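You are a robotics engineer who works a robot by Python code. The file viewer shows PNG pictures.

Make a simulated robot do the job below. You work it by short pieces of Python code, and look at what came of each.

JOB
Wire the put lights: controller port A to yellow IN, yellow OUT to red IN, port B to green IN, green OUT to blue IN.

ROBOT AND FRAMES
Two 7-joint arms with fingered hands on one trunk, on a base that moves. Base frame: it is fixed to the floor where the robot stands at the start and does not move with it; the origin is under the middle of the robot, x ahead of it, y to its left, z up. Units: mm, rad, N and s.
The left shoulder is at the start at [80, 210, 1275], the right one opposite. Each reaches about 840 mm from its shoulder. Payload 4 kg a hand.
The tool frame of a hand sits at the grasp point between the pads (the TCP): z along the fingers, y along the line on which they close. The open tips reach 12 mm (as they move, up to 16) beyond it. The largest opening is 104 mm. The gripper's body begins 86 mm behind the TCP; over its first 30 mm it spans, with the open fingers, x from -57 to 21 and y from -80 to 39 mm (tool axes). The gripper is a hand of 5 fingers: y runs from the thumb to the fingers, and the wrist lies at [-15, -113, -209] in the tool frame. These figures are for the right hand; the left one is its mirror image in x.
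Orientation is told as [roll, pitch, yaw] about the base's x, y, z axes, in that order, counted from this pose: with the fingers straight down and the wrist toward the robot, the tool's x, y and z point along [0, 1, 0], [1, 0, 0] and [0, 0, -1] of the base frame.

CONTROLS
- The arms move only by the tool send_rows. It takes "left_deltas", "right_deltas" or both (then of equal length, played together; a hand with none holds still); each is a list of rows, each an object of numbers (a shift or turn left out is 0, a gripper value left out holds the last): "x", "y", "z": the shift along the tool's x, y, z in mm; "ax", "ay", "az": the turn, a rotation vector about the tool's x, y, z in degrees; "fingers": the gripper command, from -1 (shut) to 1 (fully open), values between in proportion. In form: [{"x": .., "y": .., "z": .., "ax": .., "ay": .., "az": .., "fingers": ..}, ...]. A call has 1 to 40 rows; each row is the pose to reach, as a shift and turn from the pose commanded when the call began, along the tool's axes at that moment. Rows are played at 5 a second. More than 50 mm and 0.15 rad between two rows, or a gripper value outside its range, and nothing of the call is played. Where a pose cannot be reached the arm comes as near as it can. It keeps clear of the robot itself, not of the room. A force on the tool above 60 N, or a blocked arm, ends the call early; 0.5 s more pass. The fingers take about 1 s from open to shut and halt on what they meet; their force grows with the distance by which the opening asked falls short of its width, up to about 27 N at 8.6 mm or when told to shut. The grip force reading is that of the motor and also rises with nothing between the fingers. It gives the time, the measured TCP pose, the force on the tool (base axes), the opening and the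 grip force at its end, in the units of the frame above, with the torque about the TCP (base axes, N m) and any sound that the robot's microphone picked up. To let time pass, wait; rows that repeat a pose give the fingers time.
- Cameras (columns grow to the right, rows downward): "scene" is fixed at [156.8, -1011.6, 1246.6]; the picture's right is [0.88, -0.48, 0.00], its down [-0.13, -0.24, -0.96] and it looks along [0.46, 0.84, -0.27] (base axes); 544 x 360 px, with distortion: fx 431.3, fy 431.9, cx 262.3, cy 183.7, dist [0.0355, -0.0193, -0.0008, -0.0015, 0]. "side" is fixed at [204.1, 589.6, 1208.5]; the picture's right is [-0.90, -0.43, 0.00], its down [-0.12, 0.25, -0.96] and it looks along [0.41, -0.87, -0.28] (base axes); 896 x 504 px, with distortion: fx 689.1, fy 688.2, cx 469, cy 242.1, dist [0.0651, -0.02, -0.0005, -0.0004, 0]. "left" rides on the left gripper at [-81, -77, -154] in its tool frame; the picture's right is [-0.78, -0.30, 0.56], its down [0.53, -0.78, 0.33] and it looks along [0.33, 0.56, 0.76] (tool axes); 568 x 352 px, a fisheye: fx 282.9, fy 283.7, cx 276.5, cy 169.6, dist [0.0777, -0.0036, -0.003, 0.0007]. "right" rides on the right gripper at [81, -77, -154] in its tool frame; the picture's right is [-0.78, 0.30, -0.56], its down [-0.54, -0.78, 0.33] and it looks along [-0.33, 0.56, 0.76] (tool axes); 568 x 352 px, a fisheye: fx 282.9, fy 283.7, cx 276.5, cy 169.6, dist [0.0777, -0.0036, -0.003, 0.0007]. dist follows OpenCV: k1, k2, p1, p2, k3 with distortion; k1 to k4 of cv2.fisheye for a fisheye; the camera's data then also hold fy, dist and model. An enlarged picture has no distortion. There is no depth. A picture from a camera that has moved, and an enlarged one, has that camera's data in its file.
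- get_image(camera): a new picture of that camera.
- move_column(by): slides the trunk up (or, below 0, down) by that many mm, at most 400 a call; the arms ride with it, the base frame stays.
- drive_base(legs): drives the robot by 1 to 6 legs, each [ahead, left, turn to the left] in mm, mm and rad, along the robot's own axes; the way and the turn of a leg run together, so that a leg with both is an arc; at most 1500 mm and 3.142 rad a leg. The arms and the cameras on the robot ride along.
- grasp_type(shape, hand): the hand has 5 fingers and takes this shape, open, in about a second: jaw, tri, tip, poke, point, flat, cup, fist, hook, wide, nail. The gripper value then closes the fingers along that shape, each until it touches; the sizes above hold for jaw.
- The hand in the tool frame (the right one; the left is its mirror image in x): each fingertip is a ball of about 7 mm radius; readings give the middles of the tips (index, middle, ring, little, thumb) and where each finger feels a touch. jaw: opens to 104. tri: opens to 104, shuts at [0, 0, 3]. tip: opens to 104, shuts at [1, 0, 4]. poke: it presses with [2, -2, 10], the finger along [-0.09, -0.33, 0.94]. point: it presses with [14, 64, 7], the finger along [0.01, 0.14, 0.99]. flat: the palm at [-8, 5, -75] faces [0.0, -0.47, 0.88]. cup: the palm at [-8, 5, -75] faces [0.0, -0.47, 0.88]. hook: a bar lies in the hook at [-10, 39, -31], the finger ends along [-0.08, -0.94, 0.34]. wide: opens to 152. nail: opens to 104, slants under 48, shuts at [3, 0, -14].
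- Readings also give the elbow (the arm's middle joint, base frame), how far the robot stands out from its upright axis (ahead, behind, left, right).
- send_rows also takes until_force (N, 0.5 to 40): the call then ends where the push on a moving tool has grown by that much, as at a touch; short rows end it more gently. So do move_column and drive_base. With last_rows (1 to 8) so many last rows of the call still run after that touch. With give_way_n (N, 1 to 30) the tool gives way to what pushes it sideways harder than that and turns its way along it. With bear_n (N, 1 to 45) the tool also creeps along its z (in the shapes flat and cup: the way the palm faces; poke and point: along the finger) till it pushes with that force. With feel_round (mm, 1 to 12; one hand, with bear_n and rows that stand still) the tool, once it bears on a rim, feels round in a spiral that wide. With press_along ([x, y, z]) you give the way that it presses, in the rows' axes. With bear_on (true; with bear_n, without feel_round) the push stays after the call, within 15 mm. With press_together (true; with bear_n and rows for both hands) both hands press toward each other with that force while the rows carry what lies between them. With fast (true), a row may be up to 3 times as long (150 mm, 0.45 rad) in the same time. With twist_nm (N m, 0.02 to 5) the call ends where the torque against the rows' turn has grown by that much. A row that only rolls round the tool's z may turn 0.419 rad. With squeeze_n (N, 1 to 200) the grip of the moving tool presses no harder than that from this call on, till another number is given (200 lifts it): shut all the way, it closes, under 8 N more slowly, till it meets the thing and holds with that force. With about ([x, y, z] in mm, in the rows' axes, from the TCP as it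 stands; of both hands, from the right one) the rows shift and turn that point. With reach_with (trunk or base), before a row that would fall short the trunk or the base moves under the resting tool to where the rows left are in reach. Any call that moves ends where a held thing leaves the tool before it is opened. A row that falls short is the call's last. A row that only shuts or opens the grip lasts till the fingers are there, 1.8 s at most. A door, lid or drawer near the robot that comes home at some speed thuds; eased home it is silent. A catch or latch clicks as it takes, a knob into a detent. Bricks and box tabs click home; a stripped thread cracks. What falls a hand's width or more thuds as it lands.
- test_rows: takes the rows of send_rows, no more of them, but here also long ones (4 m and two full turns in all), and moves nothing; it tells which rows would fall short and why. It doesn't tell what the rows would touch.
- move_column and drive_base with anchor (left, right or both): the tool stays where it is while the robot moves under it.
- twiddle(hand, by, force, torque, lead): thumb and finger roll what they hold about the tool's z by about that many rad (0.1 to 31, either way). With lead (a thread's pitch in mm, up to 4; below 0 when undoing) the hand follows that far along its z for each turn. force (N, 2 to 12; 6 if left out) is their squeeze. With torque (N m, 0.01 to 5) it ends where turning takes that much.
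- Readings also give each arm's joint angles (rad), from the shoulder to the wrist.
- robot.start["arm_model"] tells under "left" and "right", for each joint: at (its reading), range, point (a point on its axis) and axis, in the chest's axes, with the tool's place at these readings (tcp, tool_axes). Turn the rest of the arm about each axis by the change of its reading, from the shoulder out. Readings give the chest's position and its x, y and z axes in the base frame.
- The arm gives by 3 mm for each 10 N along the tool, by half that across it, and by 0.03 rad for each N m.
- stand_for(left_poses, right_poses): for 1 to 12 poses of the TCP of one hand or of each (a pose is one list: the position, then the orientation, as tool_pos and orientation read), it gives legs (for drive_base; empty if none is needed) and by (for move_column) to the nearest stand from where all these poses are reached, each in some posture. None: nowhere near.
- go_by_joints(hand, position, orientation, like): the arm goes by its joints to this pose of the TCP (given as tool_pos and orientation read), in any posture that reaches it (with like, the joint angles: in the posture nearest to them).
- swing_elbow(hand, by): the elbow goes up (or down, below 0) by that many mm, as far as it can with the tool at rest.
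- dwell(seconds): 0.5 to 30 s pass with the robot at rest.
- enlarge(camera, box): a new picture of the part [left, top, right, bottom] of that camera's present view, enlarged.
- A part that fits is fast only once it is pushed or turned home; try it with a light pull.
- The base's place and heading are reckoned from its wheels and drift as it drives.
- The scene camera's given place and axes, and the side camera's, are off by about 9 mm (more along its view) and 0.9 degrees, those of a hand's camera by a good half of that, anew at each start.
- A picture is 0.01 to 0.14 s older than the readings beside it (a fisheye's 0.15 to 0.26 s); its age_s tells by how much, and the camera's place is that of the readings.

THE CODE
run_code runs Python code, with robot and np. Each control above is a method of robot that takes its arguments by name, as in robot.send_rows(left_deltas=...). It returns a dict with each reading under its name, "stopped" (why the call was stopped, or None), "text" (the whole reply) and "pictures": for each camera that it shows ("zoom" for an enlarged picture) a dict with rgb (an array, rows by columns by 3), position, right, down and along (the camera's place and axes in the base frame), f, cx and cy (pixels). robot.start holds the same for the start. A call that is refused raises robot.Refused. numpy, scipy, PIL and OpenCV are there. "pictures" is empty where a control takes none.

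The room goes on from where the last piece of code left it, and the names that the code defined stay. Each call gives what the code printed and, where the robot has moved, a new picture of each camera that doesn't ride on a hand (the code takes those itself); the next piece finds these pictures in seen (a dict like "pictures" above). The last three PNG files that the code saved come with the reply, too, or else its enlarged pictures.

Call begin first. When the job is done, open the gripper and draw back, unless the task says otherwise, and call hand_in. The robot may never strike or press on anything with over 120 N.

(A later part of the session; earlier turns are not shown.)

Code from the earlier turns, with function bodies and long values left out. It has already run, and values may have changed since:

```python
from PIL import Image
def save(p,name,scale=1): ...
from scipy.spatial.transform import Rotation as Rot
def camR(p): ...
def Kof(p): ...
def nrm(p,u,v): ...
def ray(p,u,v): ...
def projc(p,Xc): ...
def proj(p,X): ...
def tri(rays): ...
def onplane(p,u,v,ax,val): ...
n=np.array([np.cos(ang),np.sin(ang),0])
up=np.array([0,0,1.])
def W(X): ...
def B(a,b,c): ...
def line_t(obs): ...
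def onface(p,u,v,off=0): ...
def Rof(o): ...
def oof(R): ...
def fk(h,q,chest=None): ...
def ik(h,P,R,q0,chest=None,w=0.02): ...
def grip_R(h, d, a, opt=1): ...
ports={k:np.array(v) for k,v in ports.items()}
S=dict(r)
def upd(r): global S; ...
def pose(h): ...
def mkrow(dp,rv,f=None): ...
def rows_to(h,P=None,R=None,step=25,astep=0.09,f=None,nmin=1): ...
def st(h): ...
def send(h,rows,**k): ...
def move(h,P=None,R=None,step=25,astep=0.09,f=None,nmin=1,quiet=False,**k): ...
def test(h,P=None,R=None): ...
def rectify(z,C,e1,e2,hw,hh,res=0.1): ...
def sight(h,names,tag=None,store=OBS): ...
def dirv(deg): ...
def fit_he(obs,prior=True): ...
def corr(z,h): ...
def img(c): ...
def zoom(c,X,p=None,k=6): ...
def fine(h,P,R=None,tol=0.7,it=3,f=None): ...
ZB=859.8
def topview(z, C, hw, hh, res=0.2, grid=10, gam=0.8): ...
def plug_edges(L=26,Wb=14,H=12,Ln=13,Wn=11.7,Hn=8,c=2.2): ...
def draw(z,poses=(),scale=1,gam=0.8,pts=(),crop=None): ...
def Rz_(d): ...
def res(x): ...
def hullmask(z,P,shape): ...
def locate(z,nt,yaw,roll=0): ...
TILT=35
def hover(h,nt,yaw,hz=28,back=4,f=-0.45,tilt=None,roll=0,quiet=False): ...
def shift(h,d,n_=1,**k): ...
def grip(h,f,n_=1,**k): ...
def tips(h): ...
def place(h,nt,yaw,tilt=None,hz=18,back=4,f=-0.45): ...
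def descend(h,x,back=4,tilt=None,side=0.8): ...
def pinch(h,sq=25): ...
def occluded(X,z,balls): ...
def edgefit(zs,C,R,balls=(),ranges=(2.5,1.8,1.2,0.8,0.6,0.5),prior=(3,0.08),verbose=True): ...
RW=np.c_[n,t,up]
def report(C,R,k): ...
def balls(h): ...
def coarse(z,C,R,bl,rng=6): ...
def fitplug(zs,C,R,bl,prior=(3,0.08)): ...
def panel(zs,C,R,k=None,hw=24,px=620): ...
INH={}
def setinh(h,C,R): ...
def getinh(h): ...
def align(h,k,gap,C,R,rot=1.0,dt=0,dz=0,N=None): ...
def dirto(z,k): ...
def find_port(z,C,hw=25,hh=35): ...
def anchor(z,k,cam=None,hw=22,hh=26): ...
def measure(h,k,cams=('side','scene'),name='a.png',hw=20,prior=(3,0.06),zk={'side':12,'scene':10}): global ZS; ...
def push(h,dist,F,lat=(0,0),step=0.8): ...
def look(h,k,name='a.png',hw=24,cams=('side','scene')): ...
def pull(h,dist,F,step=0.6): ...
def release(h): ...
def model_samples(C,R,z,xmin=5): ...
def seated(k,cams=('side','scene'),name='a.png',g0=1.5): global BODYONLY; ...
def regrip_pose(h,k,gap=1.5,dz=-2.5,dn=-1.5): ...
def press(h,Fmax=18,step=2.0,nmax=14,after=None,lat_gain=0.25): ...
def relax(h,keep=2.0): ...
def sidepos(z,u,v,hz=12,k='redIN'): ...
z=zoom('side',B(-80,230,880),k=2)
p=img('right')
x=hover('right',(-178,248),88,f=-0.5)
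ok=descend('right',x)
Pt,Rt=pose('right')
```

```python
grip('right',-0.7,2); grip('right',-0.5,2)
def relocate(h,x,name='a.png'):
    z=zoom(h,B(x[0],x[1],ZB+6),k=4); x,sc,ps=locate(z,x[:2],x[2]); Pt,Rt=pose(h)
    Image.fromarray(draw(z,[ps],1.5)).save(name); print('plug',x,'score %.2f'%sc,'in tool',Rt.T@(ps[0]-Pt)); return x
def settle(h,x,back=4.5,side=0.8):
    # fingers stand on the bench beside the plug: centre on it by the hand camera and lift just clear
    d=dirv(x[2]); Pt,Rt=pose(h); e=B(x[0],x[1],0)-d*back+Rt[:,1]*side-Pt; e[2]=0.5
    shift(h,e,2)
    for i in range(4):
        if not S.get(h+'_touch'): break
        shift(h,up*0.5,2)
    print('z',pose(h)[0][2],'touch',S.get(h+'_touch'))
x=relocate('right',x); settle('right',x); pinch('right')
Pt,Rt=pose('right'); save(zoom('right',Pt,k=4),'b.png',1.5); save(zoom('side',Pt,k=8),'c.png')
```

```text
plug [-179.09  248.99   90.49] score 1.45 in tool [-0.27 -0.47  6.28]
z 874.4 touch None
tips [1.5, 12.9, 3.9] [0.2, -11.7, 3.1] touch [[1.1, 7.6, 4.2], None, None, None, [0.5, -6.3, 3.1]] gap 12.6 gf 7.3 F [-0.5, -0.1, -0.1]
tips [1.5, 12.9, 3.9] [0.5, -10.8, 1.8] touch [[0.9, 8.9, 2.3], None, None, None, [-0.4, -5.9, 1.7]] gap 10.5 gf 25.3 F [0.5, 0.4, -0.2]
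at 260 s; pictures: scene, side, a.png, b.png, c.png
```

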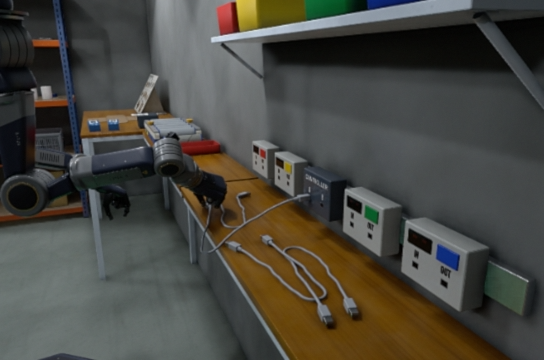

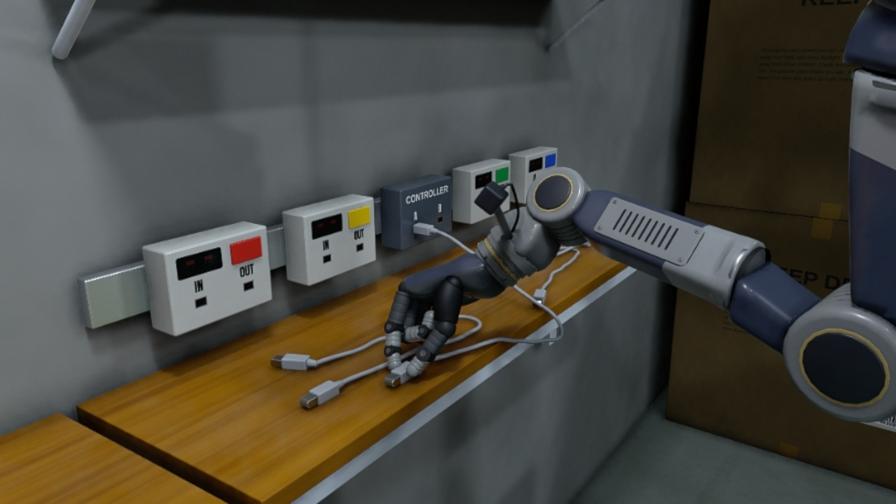

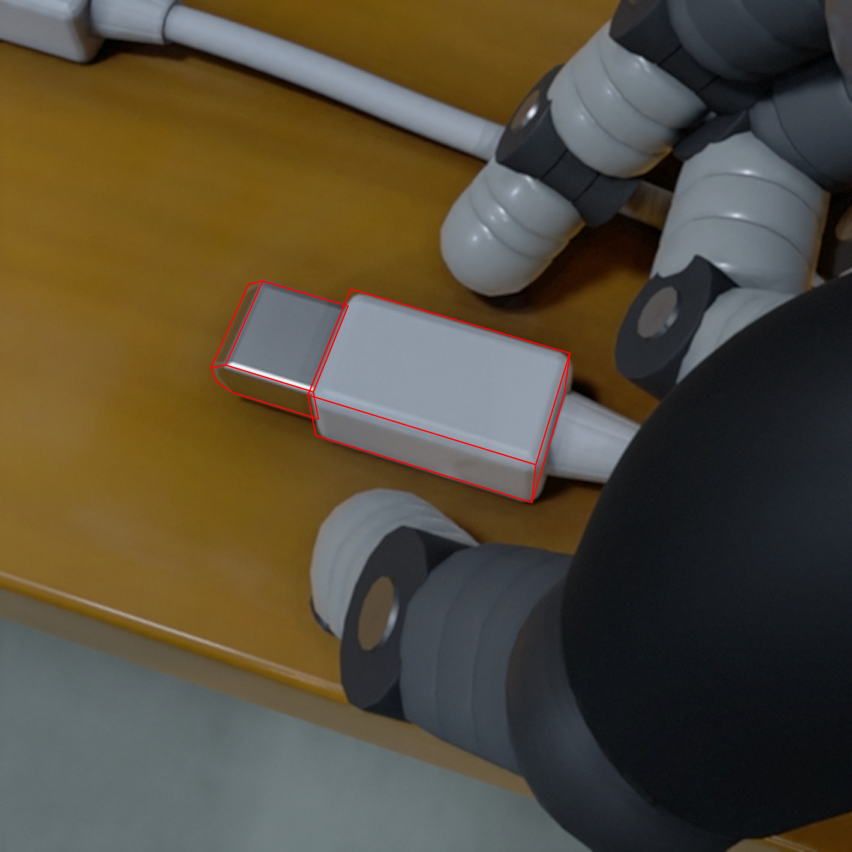

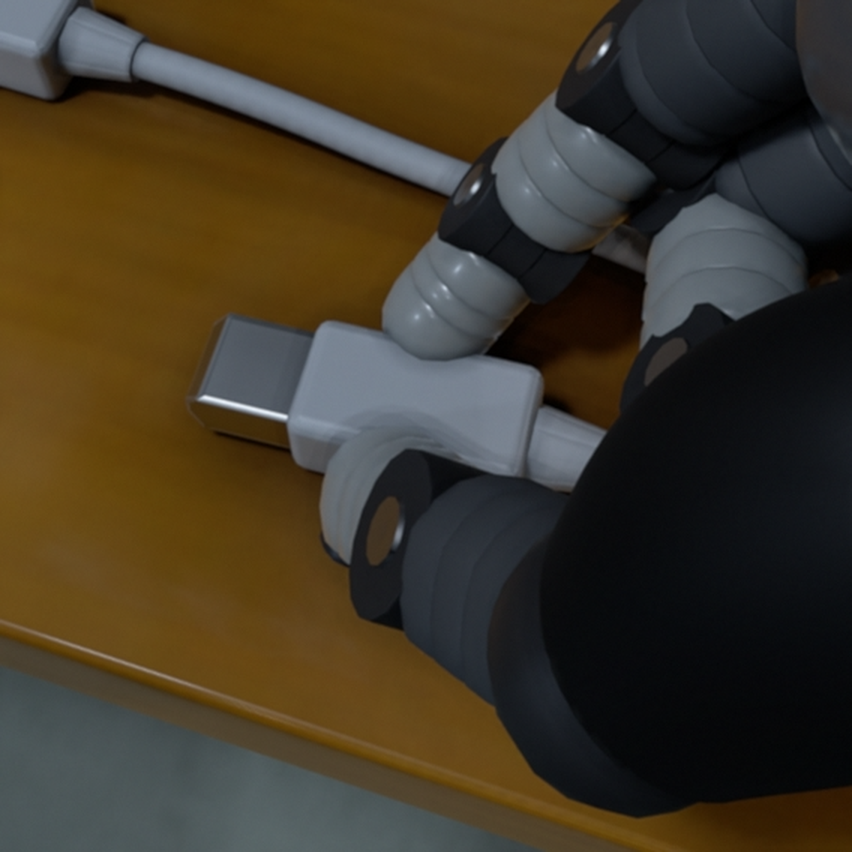

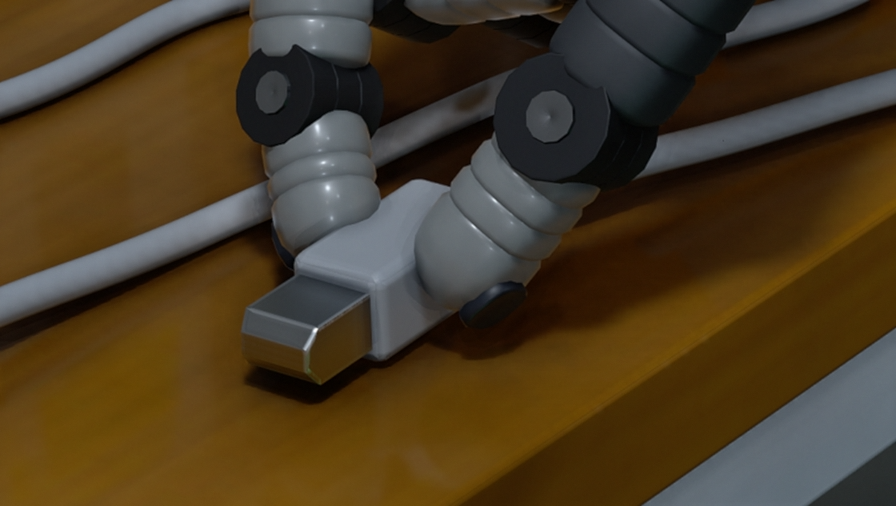

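```python
grip('right',-0.7,2); grip('right',-0.55,2)
def settle(h,x,back=6.5,side=0.8):
    d=dirv(x[2]); Pt,Rt=pose(h); e=B(x[0],x[1],0)-d*back+Rt[:,1]*side-Pt; e[2]=0.3
    shift(h,e,2); grip(h,-0.63,2)
    shift(h,-up*3,6,until_force=1.5); print('z',pose(h)[0][2],'touch',S.get(h+'_touch'))
    for i in range(6):
        if not S.get(h+'_touch'): break
        shift(h,up*0.25,2)
    print('z',pose(h)[0][2],'lifts',i,'touch',S.get(h+'_touch'))
x=relocate('right',x); settle('right',x); pinch('right')
Pt,Rt=pose('right'); save(zoom('right',Pt,k=4),'b.png',1.5); save(zoom('side',Pt,k=8),'c.png')
```

```text
plug [-177.73  248.94   90.77] score 1.42 in tool [-2.98  1.22  8.41]
z 873.2 touch None
z 873.2 lifts 0 touch None
tips [1.2, 11.2, 3.4] [-1.0, -13.4, 3.5] touch [[1.2, 7.2, 3.8], None, None, None, [-0.1, -8.2, 2.9]] gap 11.8 gf 7.1 F [0.5, -0.6, 0.3]
tips [1.2, 11.2, 3.4] [0.2, -11.5, 1.4] touch [[1.5, 6.7, 2.9], None, None, None, [-0.2, -7.8, 2.4]] gap 9.7 gf 24.8 F [0.7, -1.7, 0.2]
at 268 s; pictures: scene, side, a.png, b.png, c.png
```

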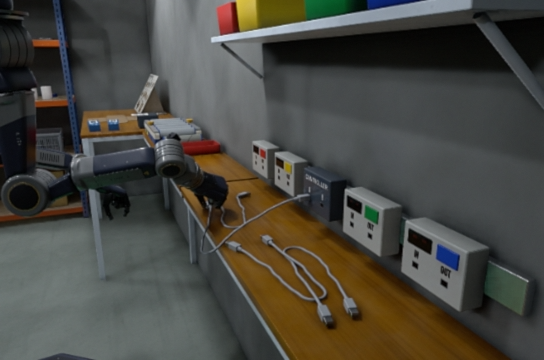

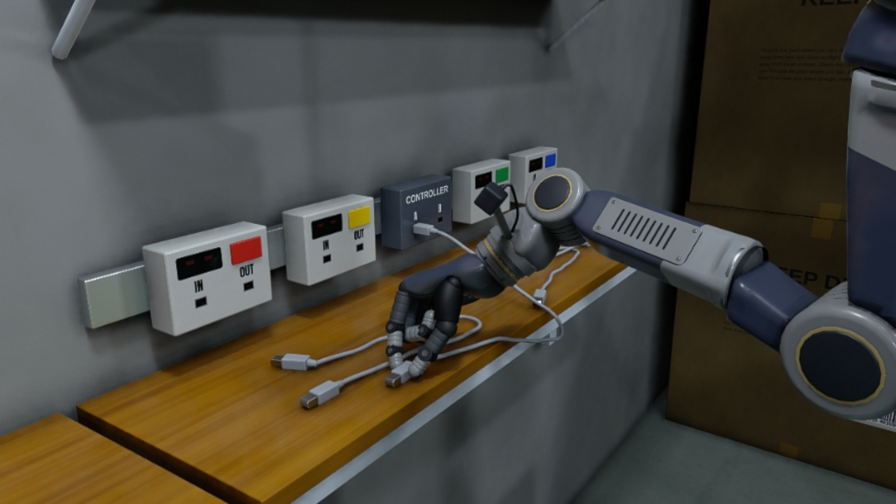

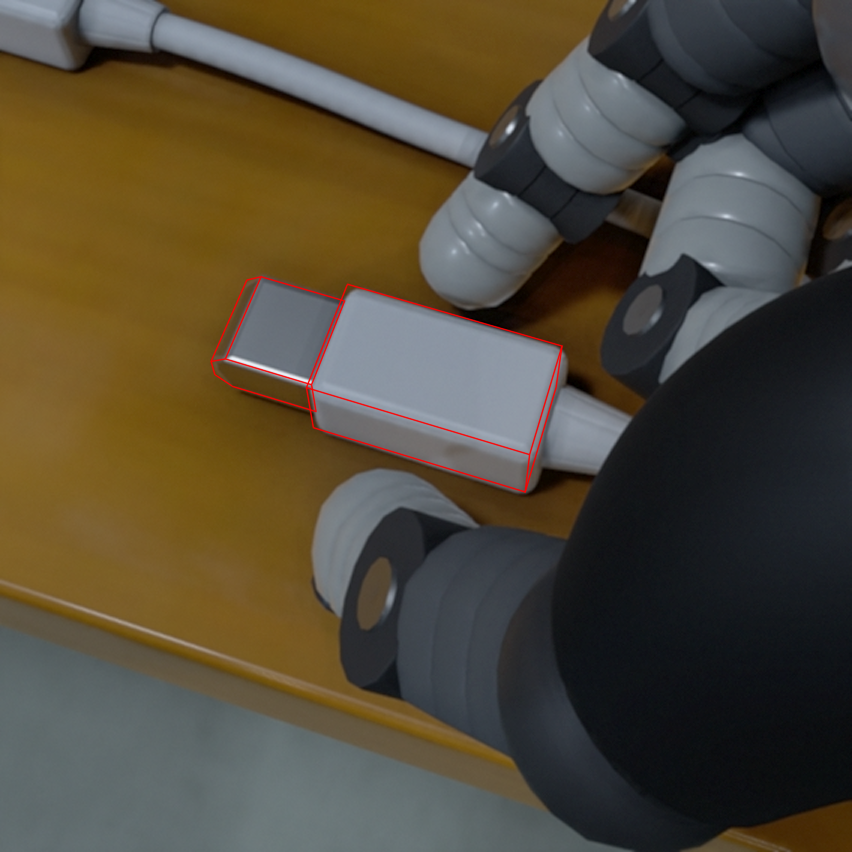

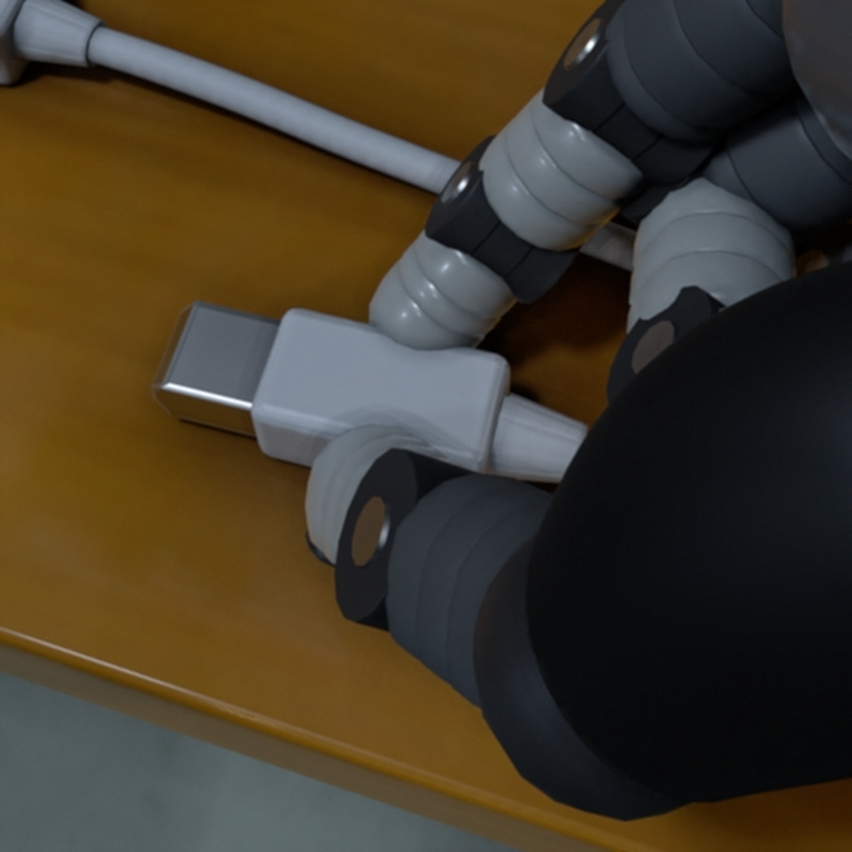

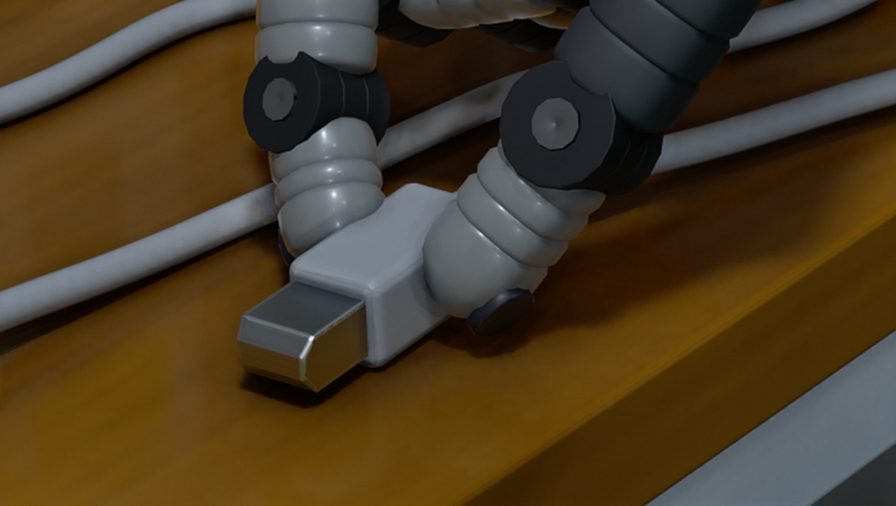

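```python
def nominal(h,tilt=None,back=5.5):
    a=np.radians(tilt or TILT); sg=1 if h=='right' else -1
    d=np.array([sg*np.cos(a),0,np.sin(a)]); u_=np.array([sg*np.sin(a),0,-np.cos(a)])
    INH[h]=(d*back-u_*6.5+np.array([0,-1,0]),np.c_[d,np.cross(u_,d),u_])
shift('right',up*15,4); tips('right')
move('right',B(-140,225,945),grip_R('right',dirv(55),35),step=10,astep=0.06); tips('right')
move('right',B(-80,180,955),grip_R('right',dirv(10),35),step=10,astep=0.06); tips('right')
nominal('right'); C,R=getinh('right'); align('right','yIN',16,C,R); st('right')
C,R=measure('right','yIN',hw=24,prior=(4,0.1))
```

```text
tips [1.2, 11.2, 3.4] [0.2, -11.5, 1.4] touch [[0.9, 6.9, 2.7], None, None, None, [-0.6, -8.6, 2.0]] gap 9.7 gf 24.8 F [1.1, -0.2, -0.6]
  move right err 3.1 0.008 stop None
tips [1.2, 11.2, 3.4] [0.2, -11.5, 1.4] touch [[0.9, 6.9, 3.0], None, None, None, [-0.1, -8.0, 2.2]] gap 9.7 gf 24.7 F [0.8, 0.2, -0.6]
  move right err 3.6 0.004 stop None
tips [1.2, 11.2, 3.4] [0.2, -11.5, 1.4] touch [[0.9, 8.0, 4.1], None, None, None, [0.4, -7.6, 1.6]] gap 9.7 gf 24.7 F [0.2, 0.3, -0.1]
right W [-45.51 178.56 948.4 ] P [669.6 -68.2 948.4] F [0.2, -0.6, -0.1] gap 9.7 gf 25.2 q [ 0.19  0.61 -0.44  1.27 -0.56 -1.54  2.06] stop None
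ray miss [0.09 0.09] q 0.78
nose tip rel port (n,t,z) [-16.01   2.25  -0.52] yaw,pitch(down+),roll [3.58 0.78 3.07]
at 279 s; pictures: scene, side, a.png
```

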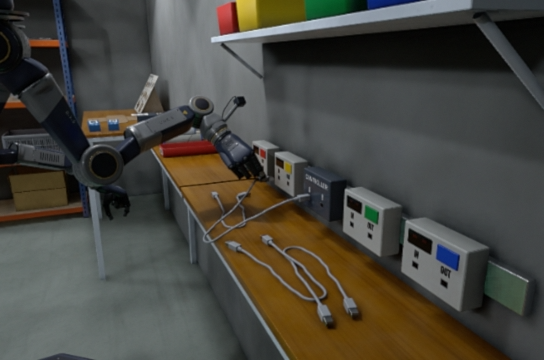

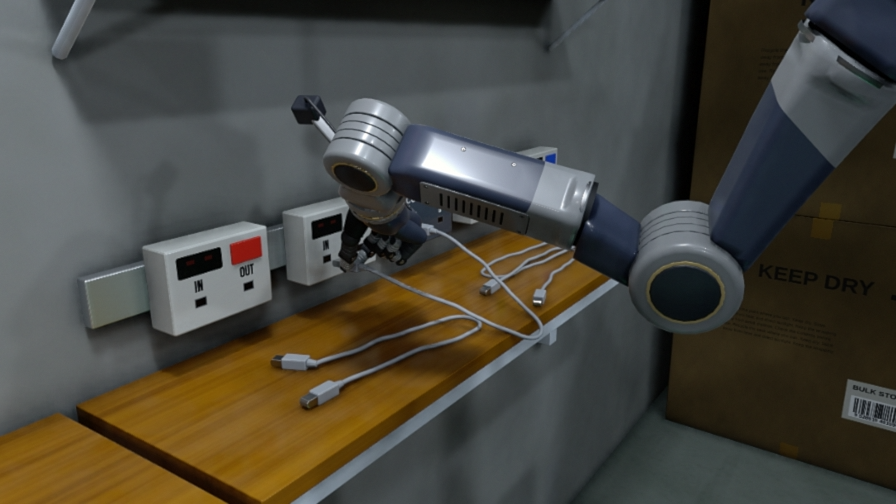

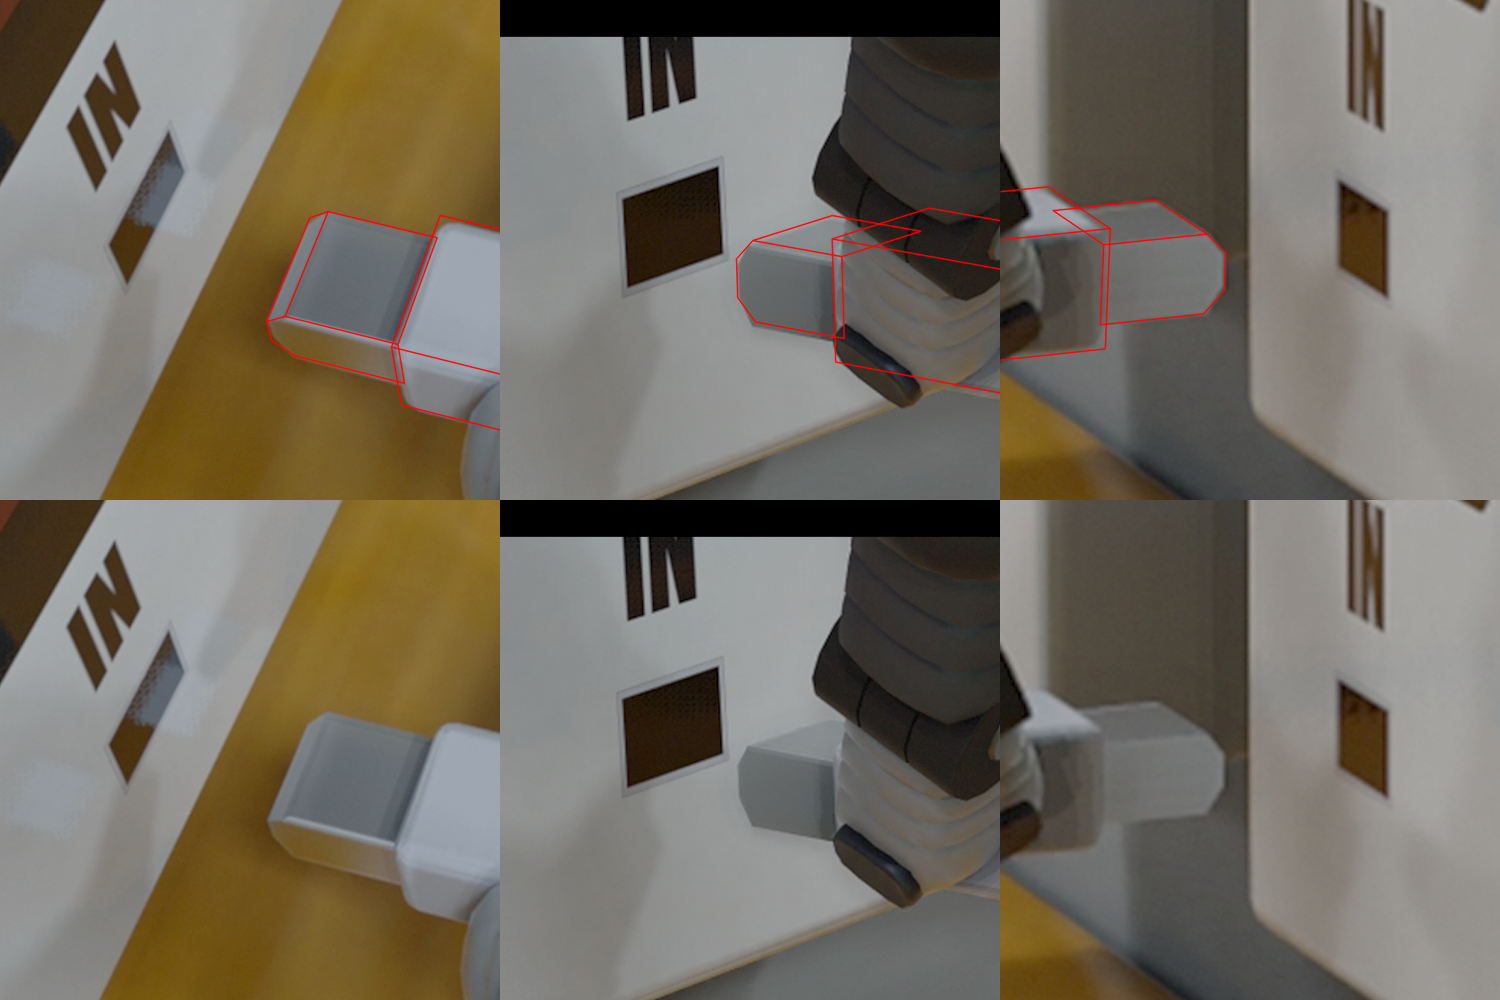

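```python
def servo(h,k,C,R,gap=4.5,it=4,cams=('side','scene')):
    for i in range(it):
        align(h,k,gap,C,R,rot=1.0 if i==0 else 0.5 if i==1 else 0.0)
        C,R=measure(h,k,cams=cams)
        e=RW.T@(C+R[:,0]*26.5-ports[k]); a=np.degrees(Rot.from_matrix(RW.T@R).magnitude())
        if abs(e[1])<0.5 and abs(e[2])<0.9 and a<3.5: break
    return C,R,e
C,R,e=servo('right','yIN',C,R)
```

```text
ray miss [0.04 0.04] q 0.71
nose tip rel port (n,t,z) [-4.8   1.05  0.48] yaw,pitch(down+),roll [-0.6   0.33  1.  ]
ray miss [0.08 0.08] q 0.77
nose tip rel port (n,t,z) [-5.15  0.95 -0.9 ] yaw,pitch(down+),roll [ 1.34  1.47 -0.97]
ray miss [0.04 0.04] q 0.72
nose tip rel port (n,t,z) [-4.13 -0.08 -0.48] yaw,pitch(down+),roll [ 1.77  1.28 -0.59]
at 283 s; pictures: scene, side, a.png
```

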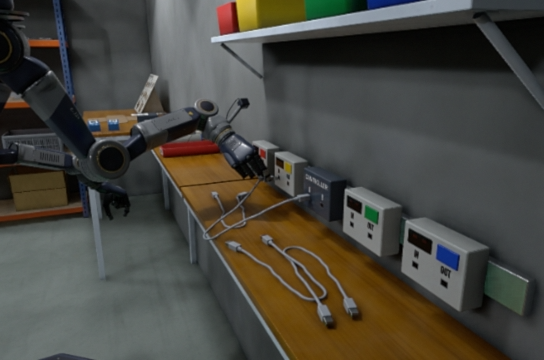

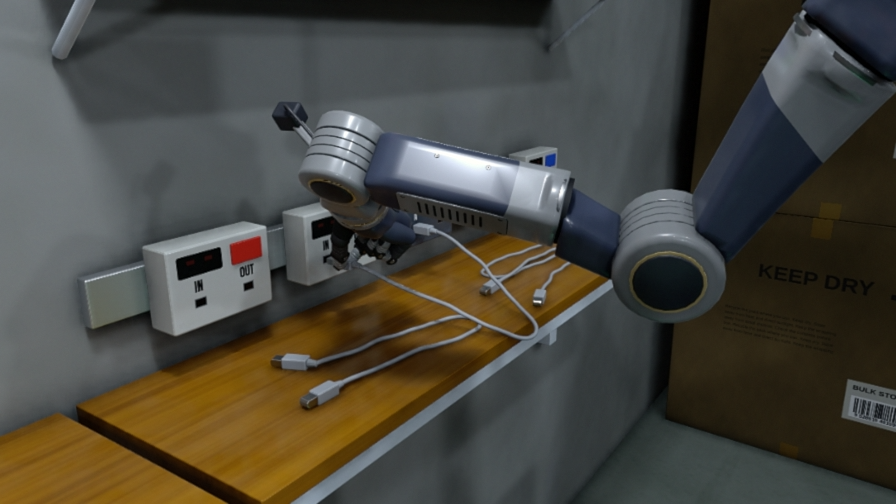

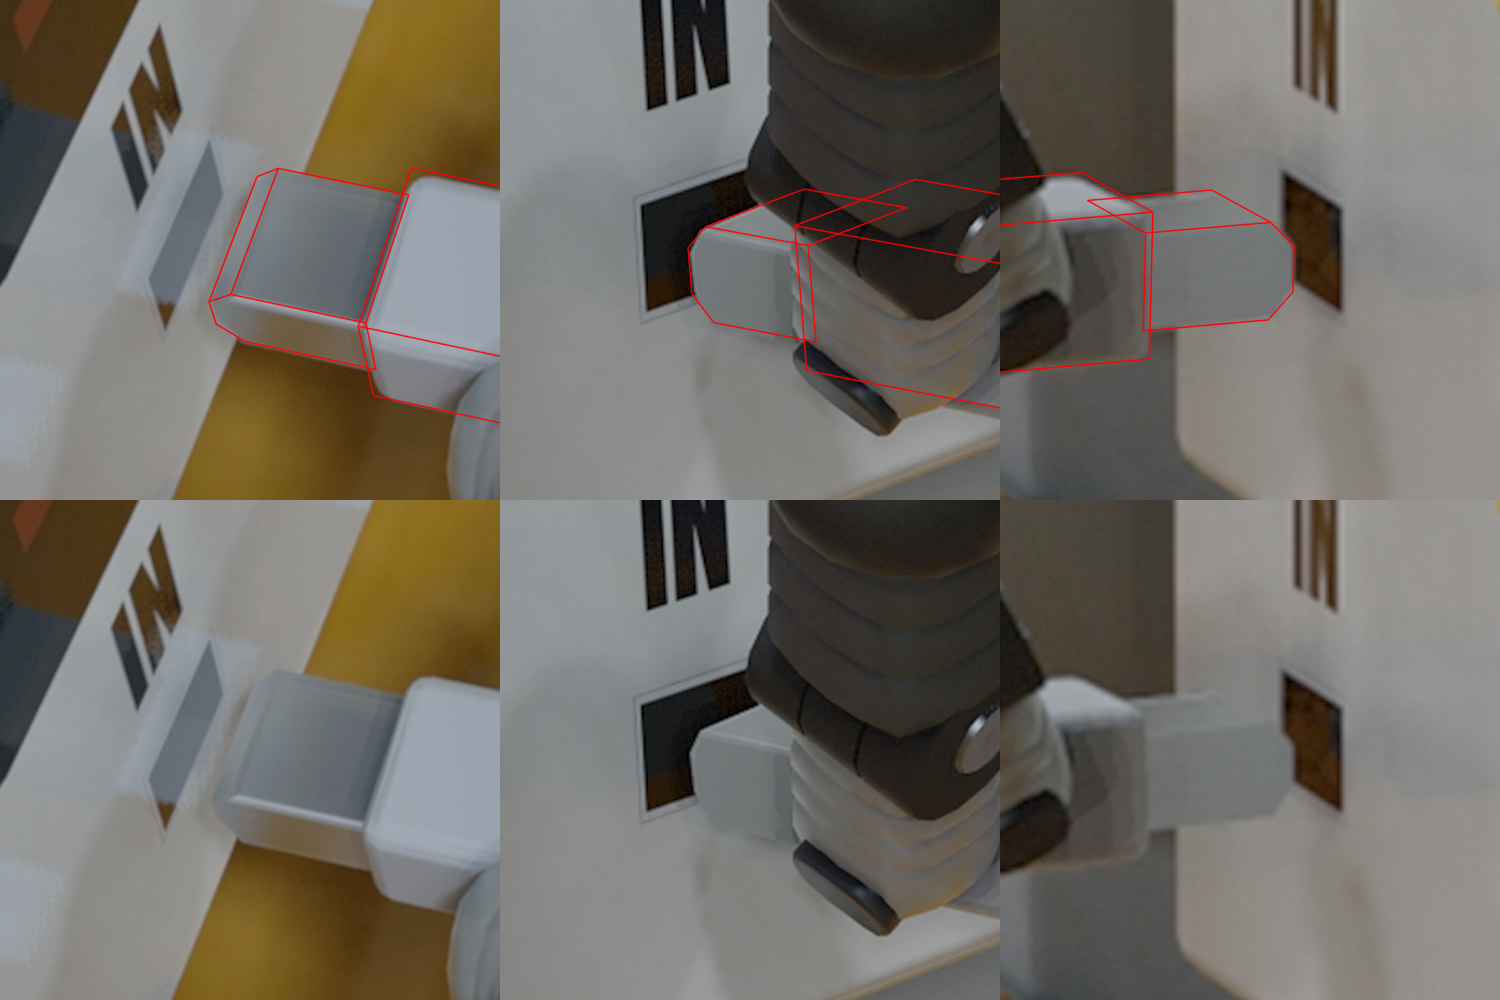

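```python
r=push('right',10,4,lat=(-e[1],-e[2])); look('right','yIN')
```

```text
push [-26.77 178.21 951.4 ] F(n,t,z) [-2.39  0.47 -1.3 ] gf 25.6 gap 9.7 | stopped in row 13 (right hand): the force on the tool changed by as much as was asked; the commanded pose now lies on the row's line, as far along as the tool got
at 286 s; pictures: scene, side, a.png
```

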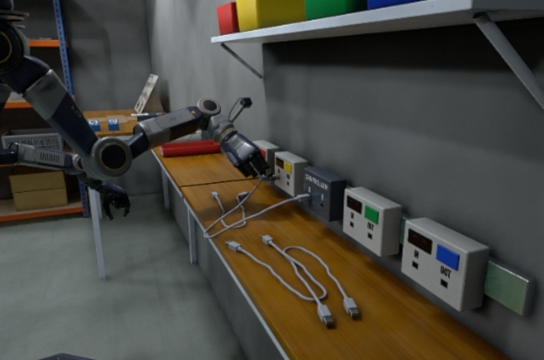

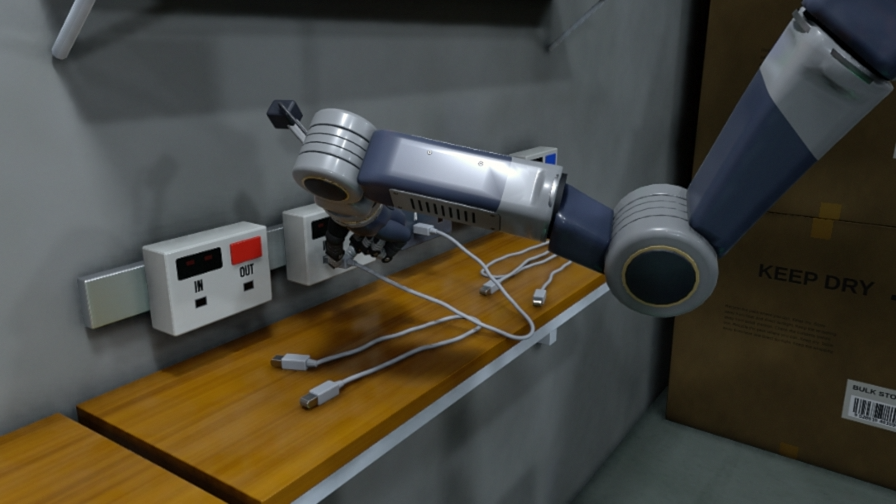

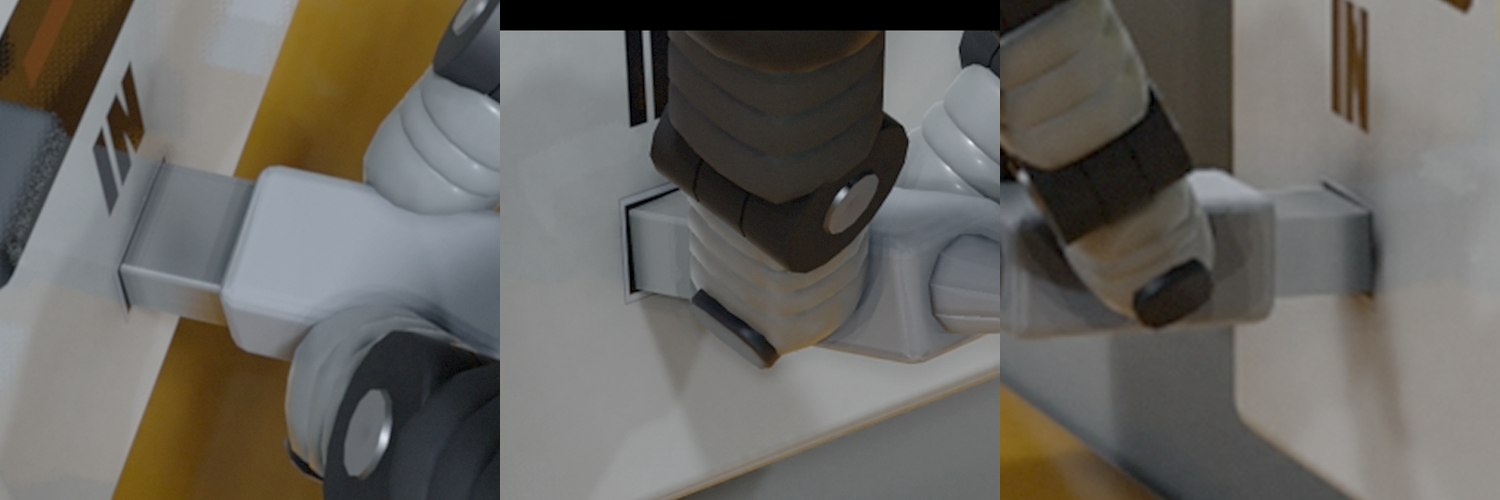

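```python
sn=press('right',16.5,2.2,13); look('right','yIN')
```

```text
0 [-24.99 177.05 951.2 ] [-4.43  0.42 -0.75] gap 9.7 [] 
1 [-24.86 178.28 951.6 ] [-7.25  0.72 -0.02] gap 9.7 [] 
2 [-22.43 176.81 951.9 ] [-9.18  0.81 -0.46] gap 10.0 [] 
3 [-21.06 177.81 950.8 ] [-11.78   1.25  -0.15] gap 9.8 [] 
4 [-20.24 177.02 950.6 ] [-14.88   0.35  -1.01] gap 9.8 [] 
5 [-19.57 177.31 951.1 ] [-16.53   1.19  -0.79] gap 10.0 []
at 293 s; pictures: scene, side, a.png
```

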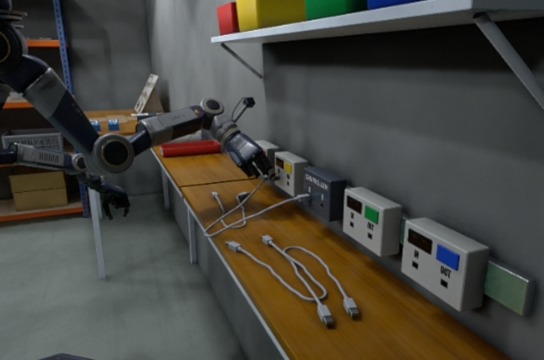

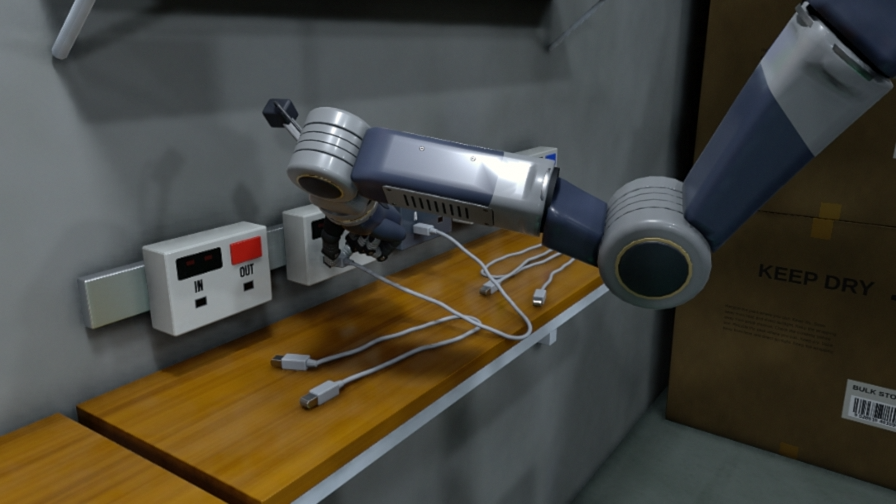

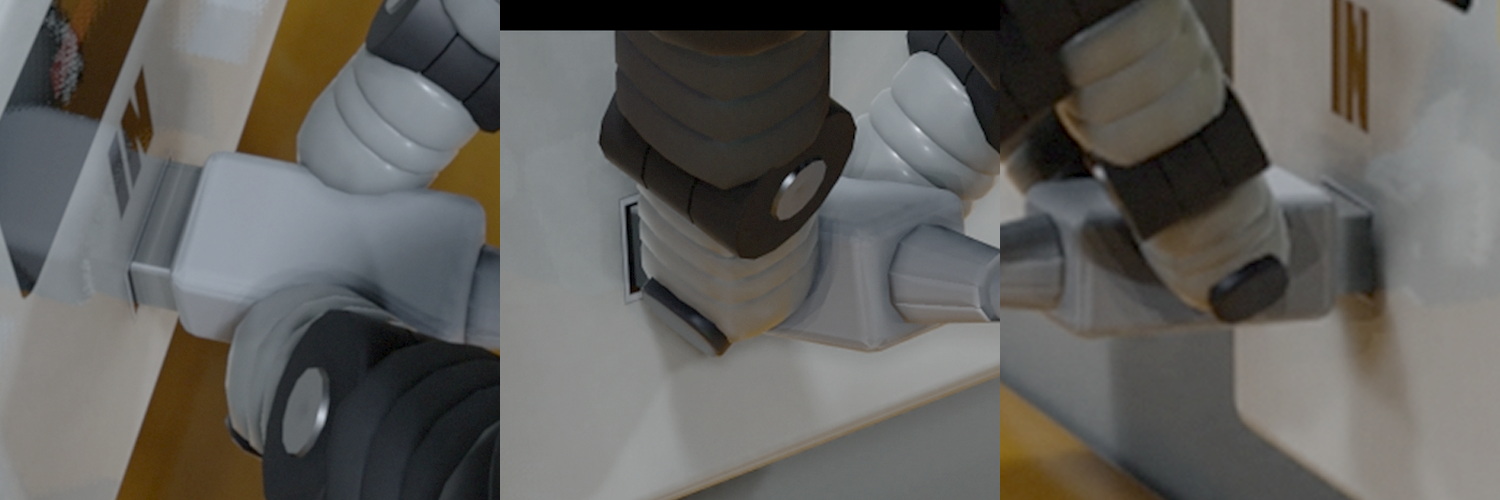

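```python
def lower_grip(h,dz=3.5,dn=1.5):
    relax(h,1.0); grip(h,-0.72,2); grip(h,-0.58,2)
    shift(h,-up*dz-n*dn,3,until_force=2.5); print(S['stopped'],S.get(h+'_touch')); pinch(h)
lower_grip('right'); look('right','yIN','a.png')
sn=press('right',19,2.2,13); look('right','yIN','b.png')
```

```text
relaxed F [-3.44  0.72  1.3 ]
None None
tips [1.0, 10.9, 5.4] [0.3, -14.2, 2.4] touch [[1.6, 6.9, 3.9], None, None, None, [-0.7, -8.1, 4.3]] gap 7.4 gf 7.4 F [-0.1, -1.0, 0.2]
tips [1.0, 10.1, 3.7] [-0.3, -12.7, 3.3] touch [[0.7, 7.4, 4.0], None, None, None, [0.7, -6.8, 4.3]] gap 5.6 gf 25.5 F [-0.2, -0.6, 0.7]
0 [-22.17 177.85 945.5 ] [-3.18 -1.21  0.14] gap 5.6 [] 
1 [-21.13 177.6  945.8 ] [-6.66 -1.25  0.34] gap 5.5 [] 
2 [-20.86 176.42 945.1 ] [-10.28  -1.05   0.14] gap 5.6 [] 
3 [-18.62 176.34 945.4 ] [-9.61 -0.86  0.35] gap 5.6 ['heard: snap'] 
4 [-17.17 176.04 944.7 ] [-11.27   0.55   0.2 ] gap 5.6 [] 
5 [-16.77 176.1  944.6 ] [-14.29   1.13   0.17] gap 5.6 [] 
6 [-14.82 175.87 944.7 ] [-17.64   1.77   0.87] gap 5.9 [] 
7 [-14.18 177.07 945.8 ] [-18.11   1.41   0.56] gap 5.9 [] 
8 [-12.93 176.75 946.4 ] [-19.07   0.93   0.63] gap 5.9 []
at 313 s; pictures: scene, side, a.png, b.png
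```

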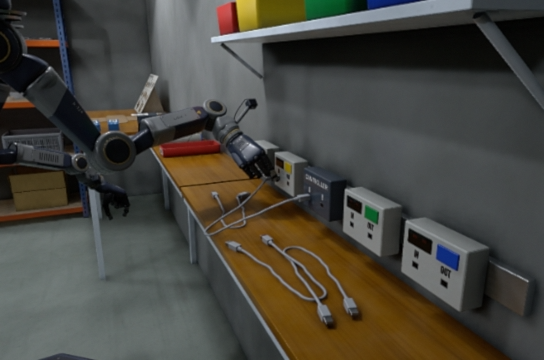

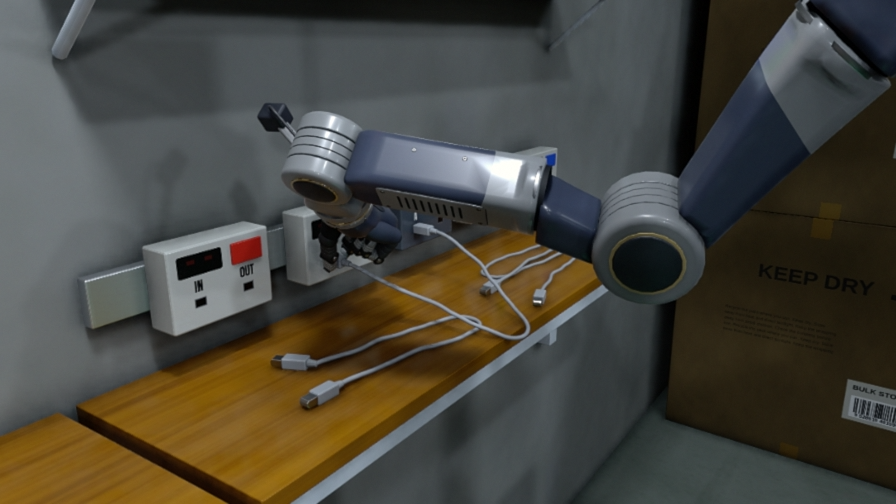

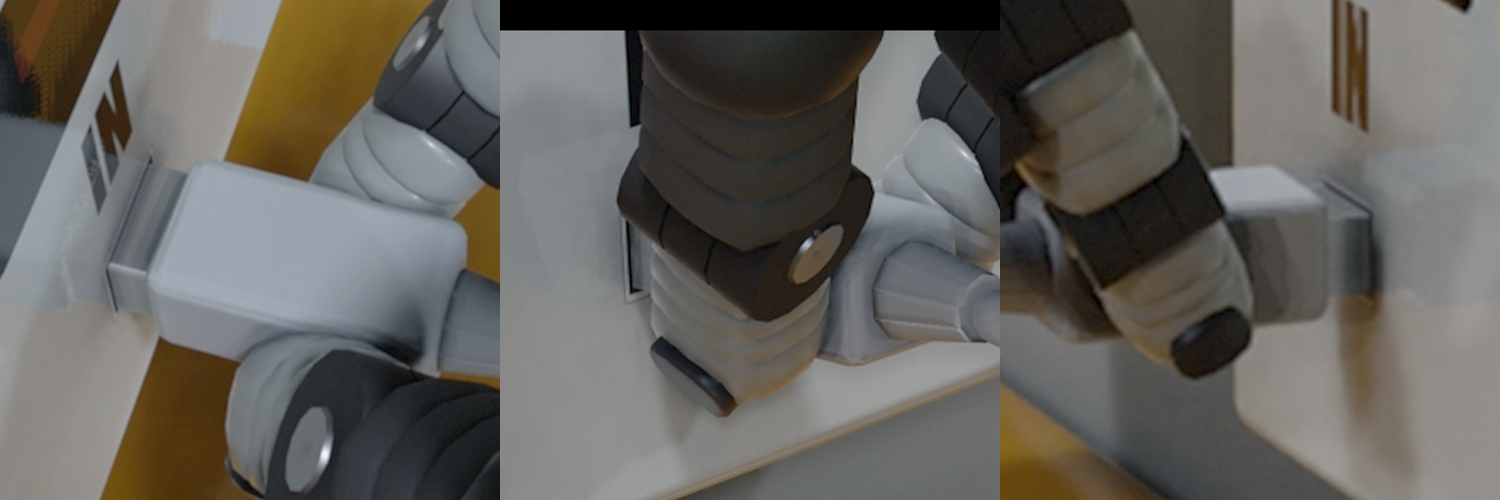

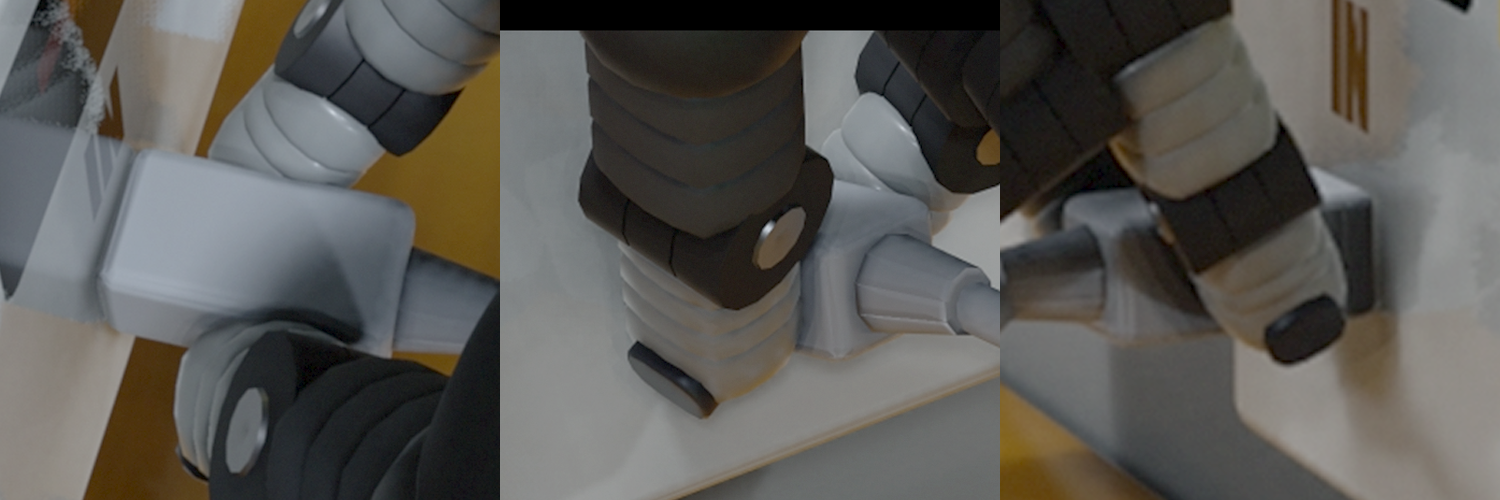

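```python
def relax(h,keep=2.0):
    for i in range(5):
        upd(robot.dwell(seconds=0.5)); F=np.array(S[h+'_mean force'])+n*keep
        if np.linalg.norm(F)<2.0: break
        shift(h,F*0.42,3)
    print('relaxed F',RW.T@np.array(S.get(h+'_mean force',S[h+'_ft_force'])))
relax('right'); release('right')
move('right',B(-130,270,1010),grip_R('right',dirv(25),35))
seated('yIN',g0=1,name='a.png'); seated('A',g0=1,name=None)
p=img('right'); Image.fromarray(topview(p,(-90,230,866),220,150,res=0.4,grid=20)).save('b.png')
```

```text
relaxed F [-2.9  -0.42  0.03]
tips [0.1, 20.0, 5.1] [0.6, -20.9, 2.8] touch None gap 24.3 gf 0.0 F [0.5, 0.3, -0.4]
  move right err 2.0 0.006 stop None
yIN gap 0.68 q 0.51
nose tip rel port (n,t,z) [12.27  1.9   1.05] yaw,pitch(down+),roll [ 4.36 -1.96 -1.04]
A gap 1.35 q 0.48
nose tip rel port (n,t,z) [11.64 -0.79  1.25] yaw,pitch(down+),roll [-0.99 -2.06 -3.06]
at 324 s; pictures: scene, side, a.png, b.png
```

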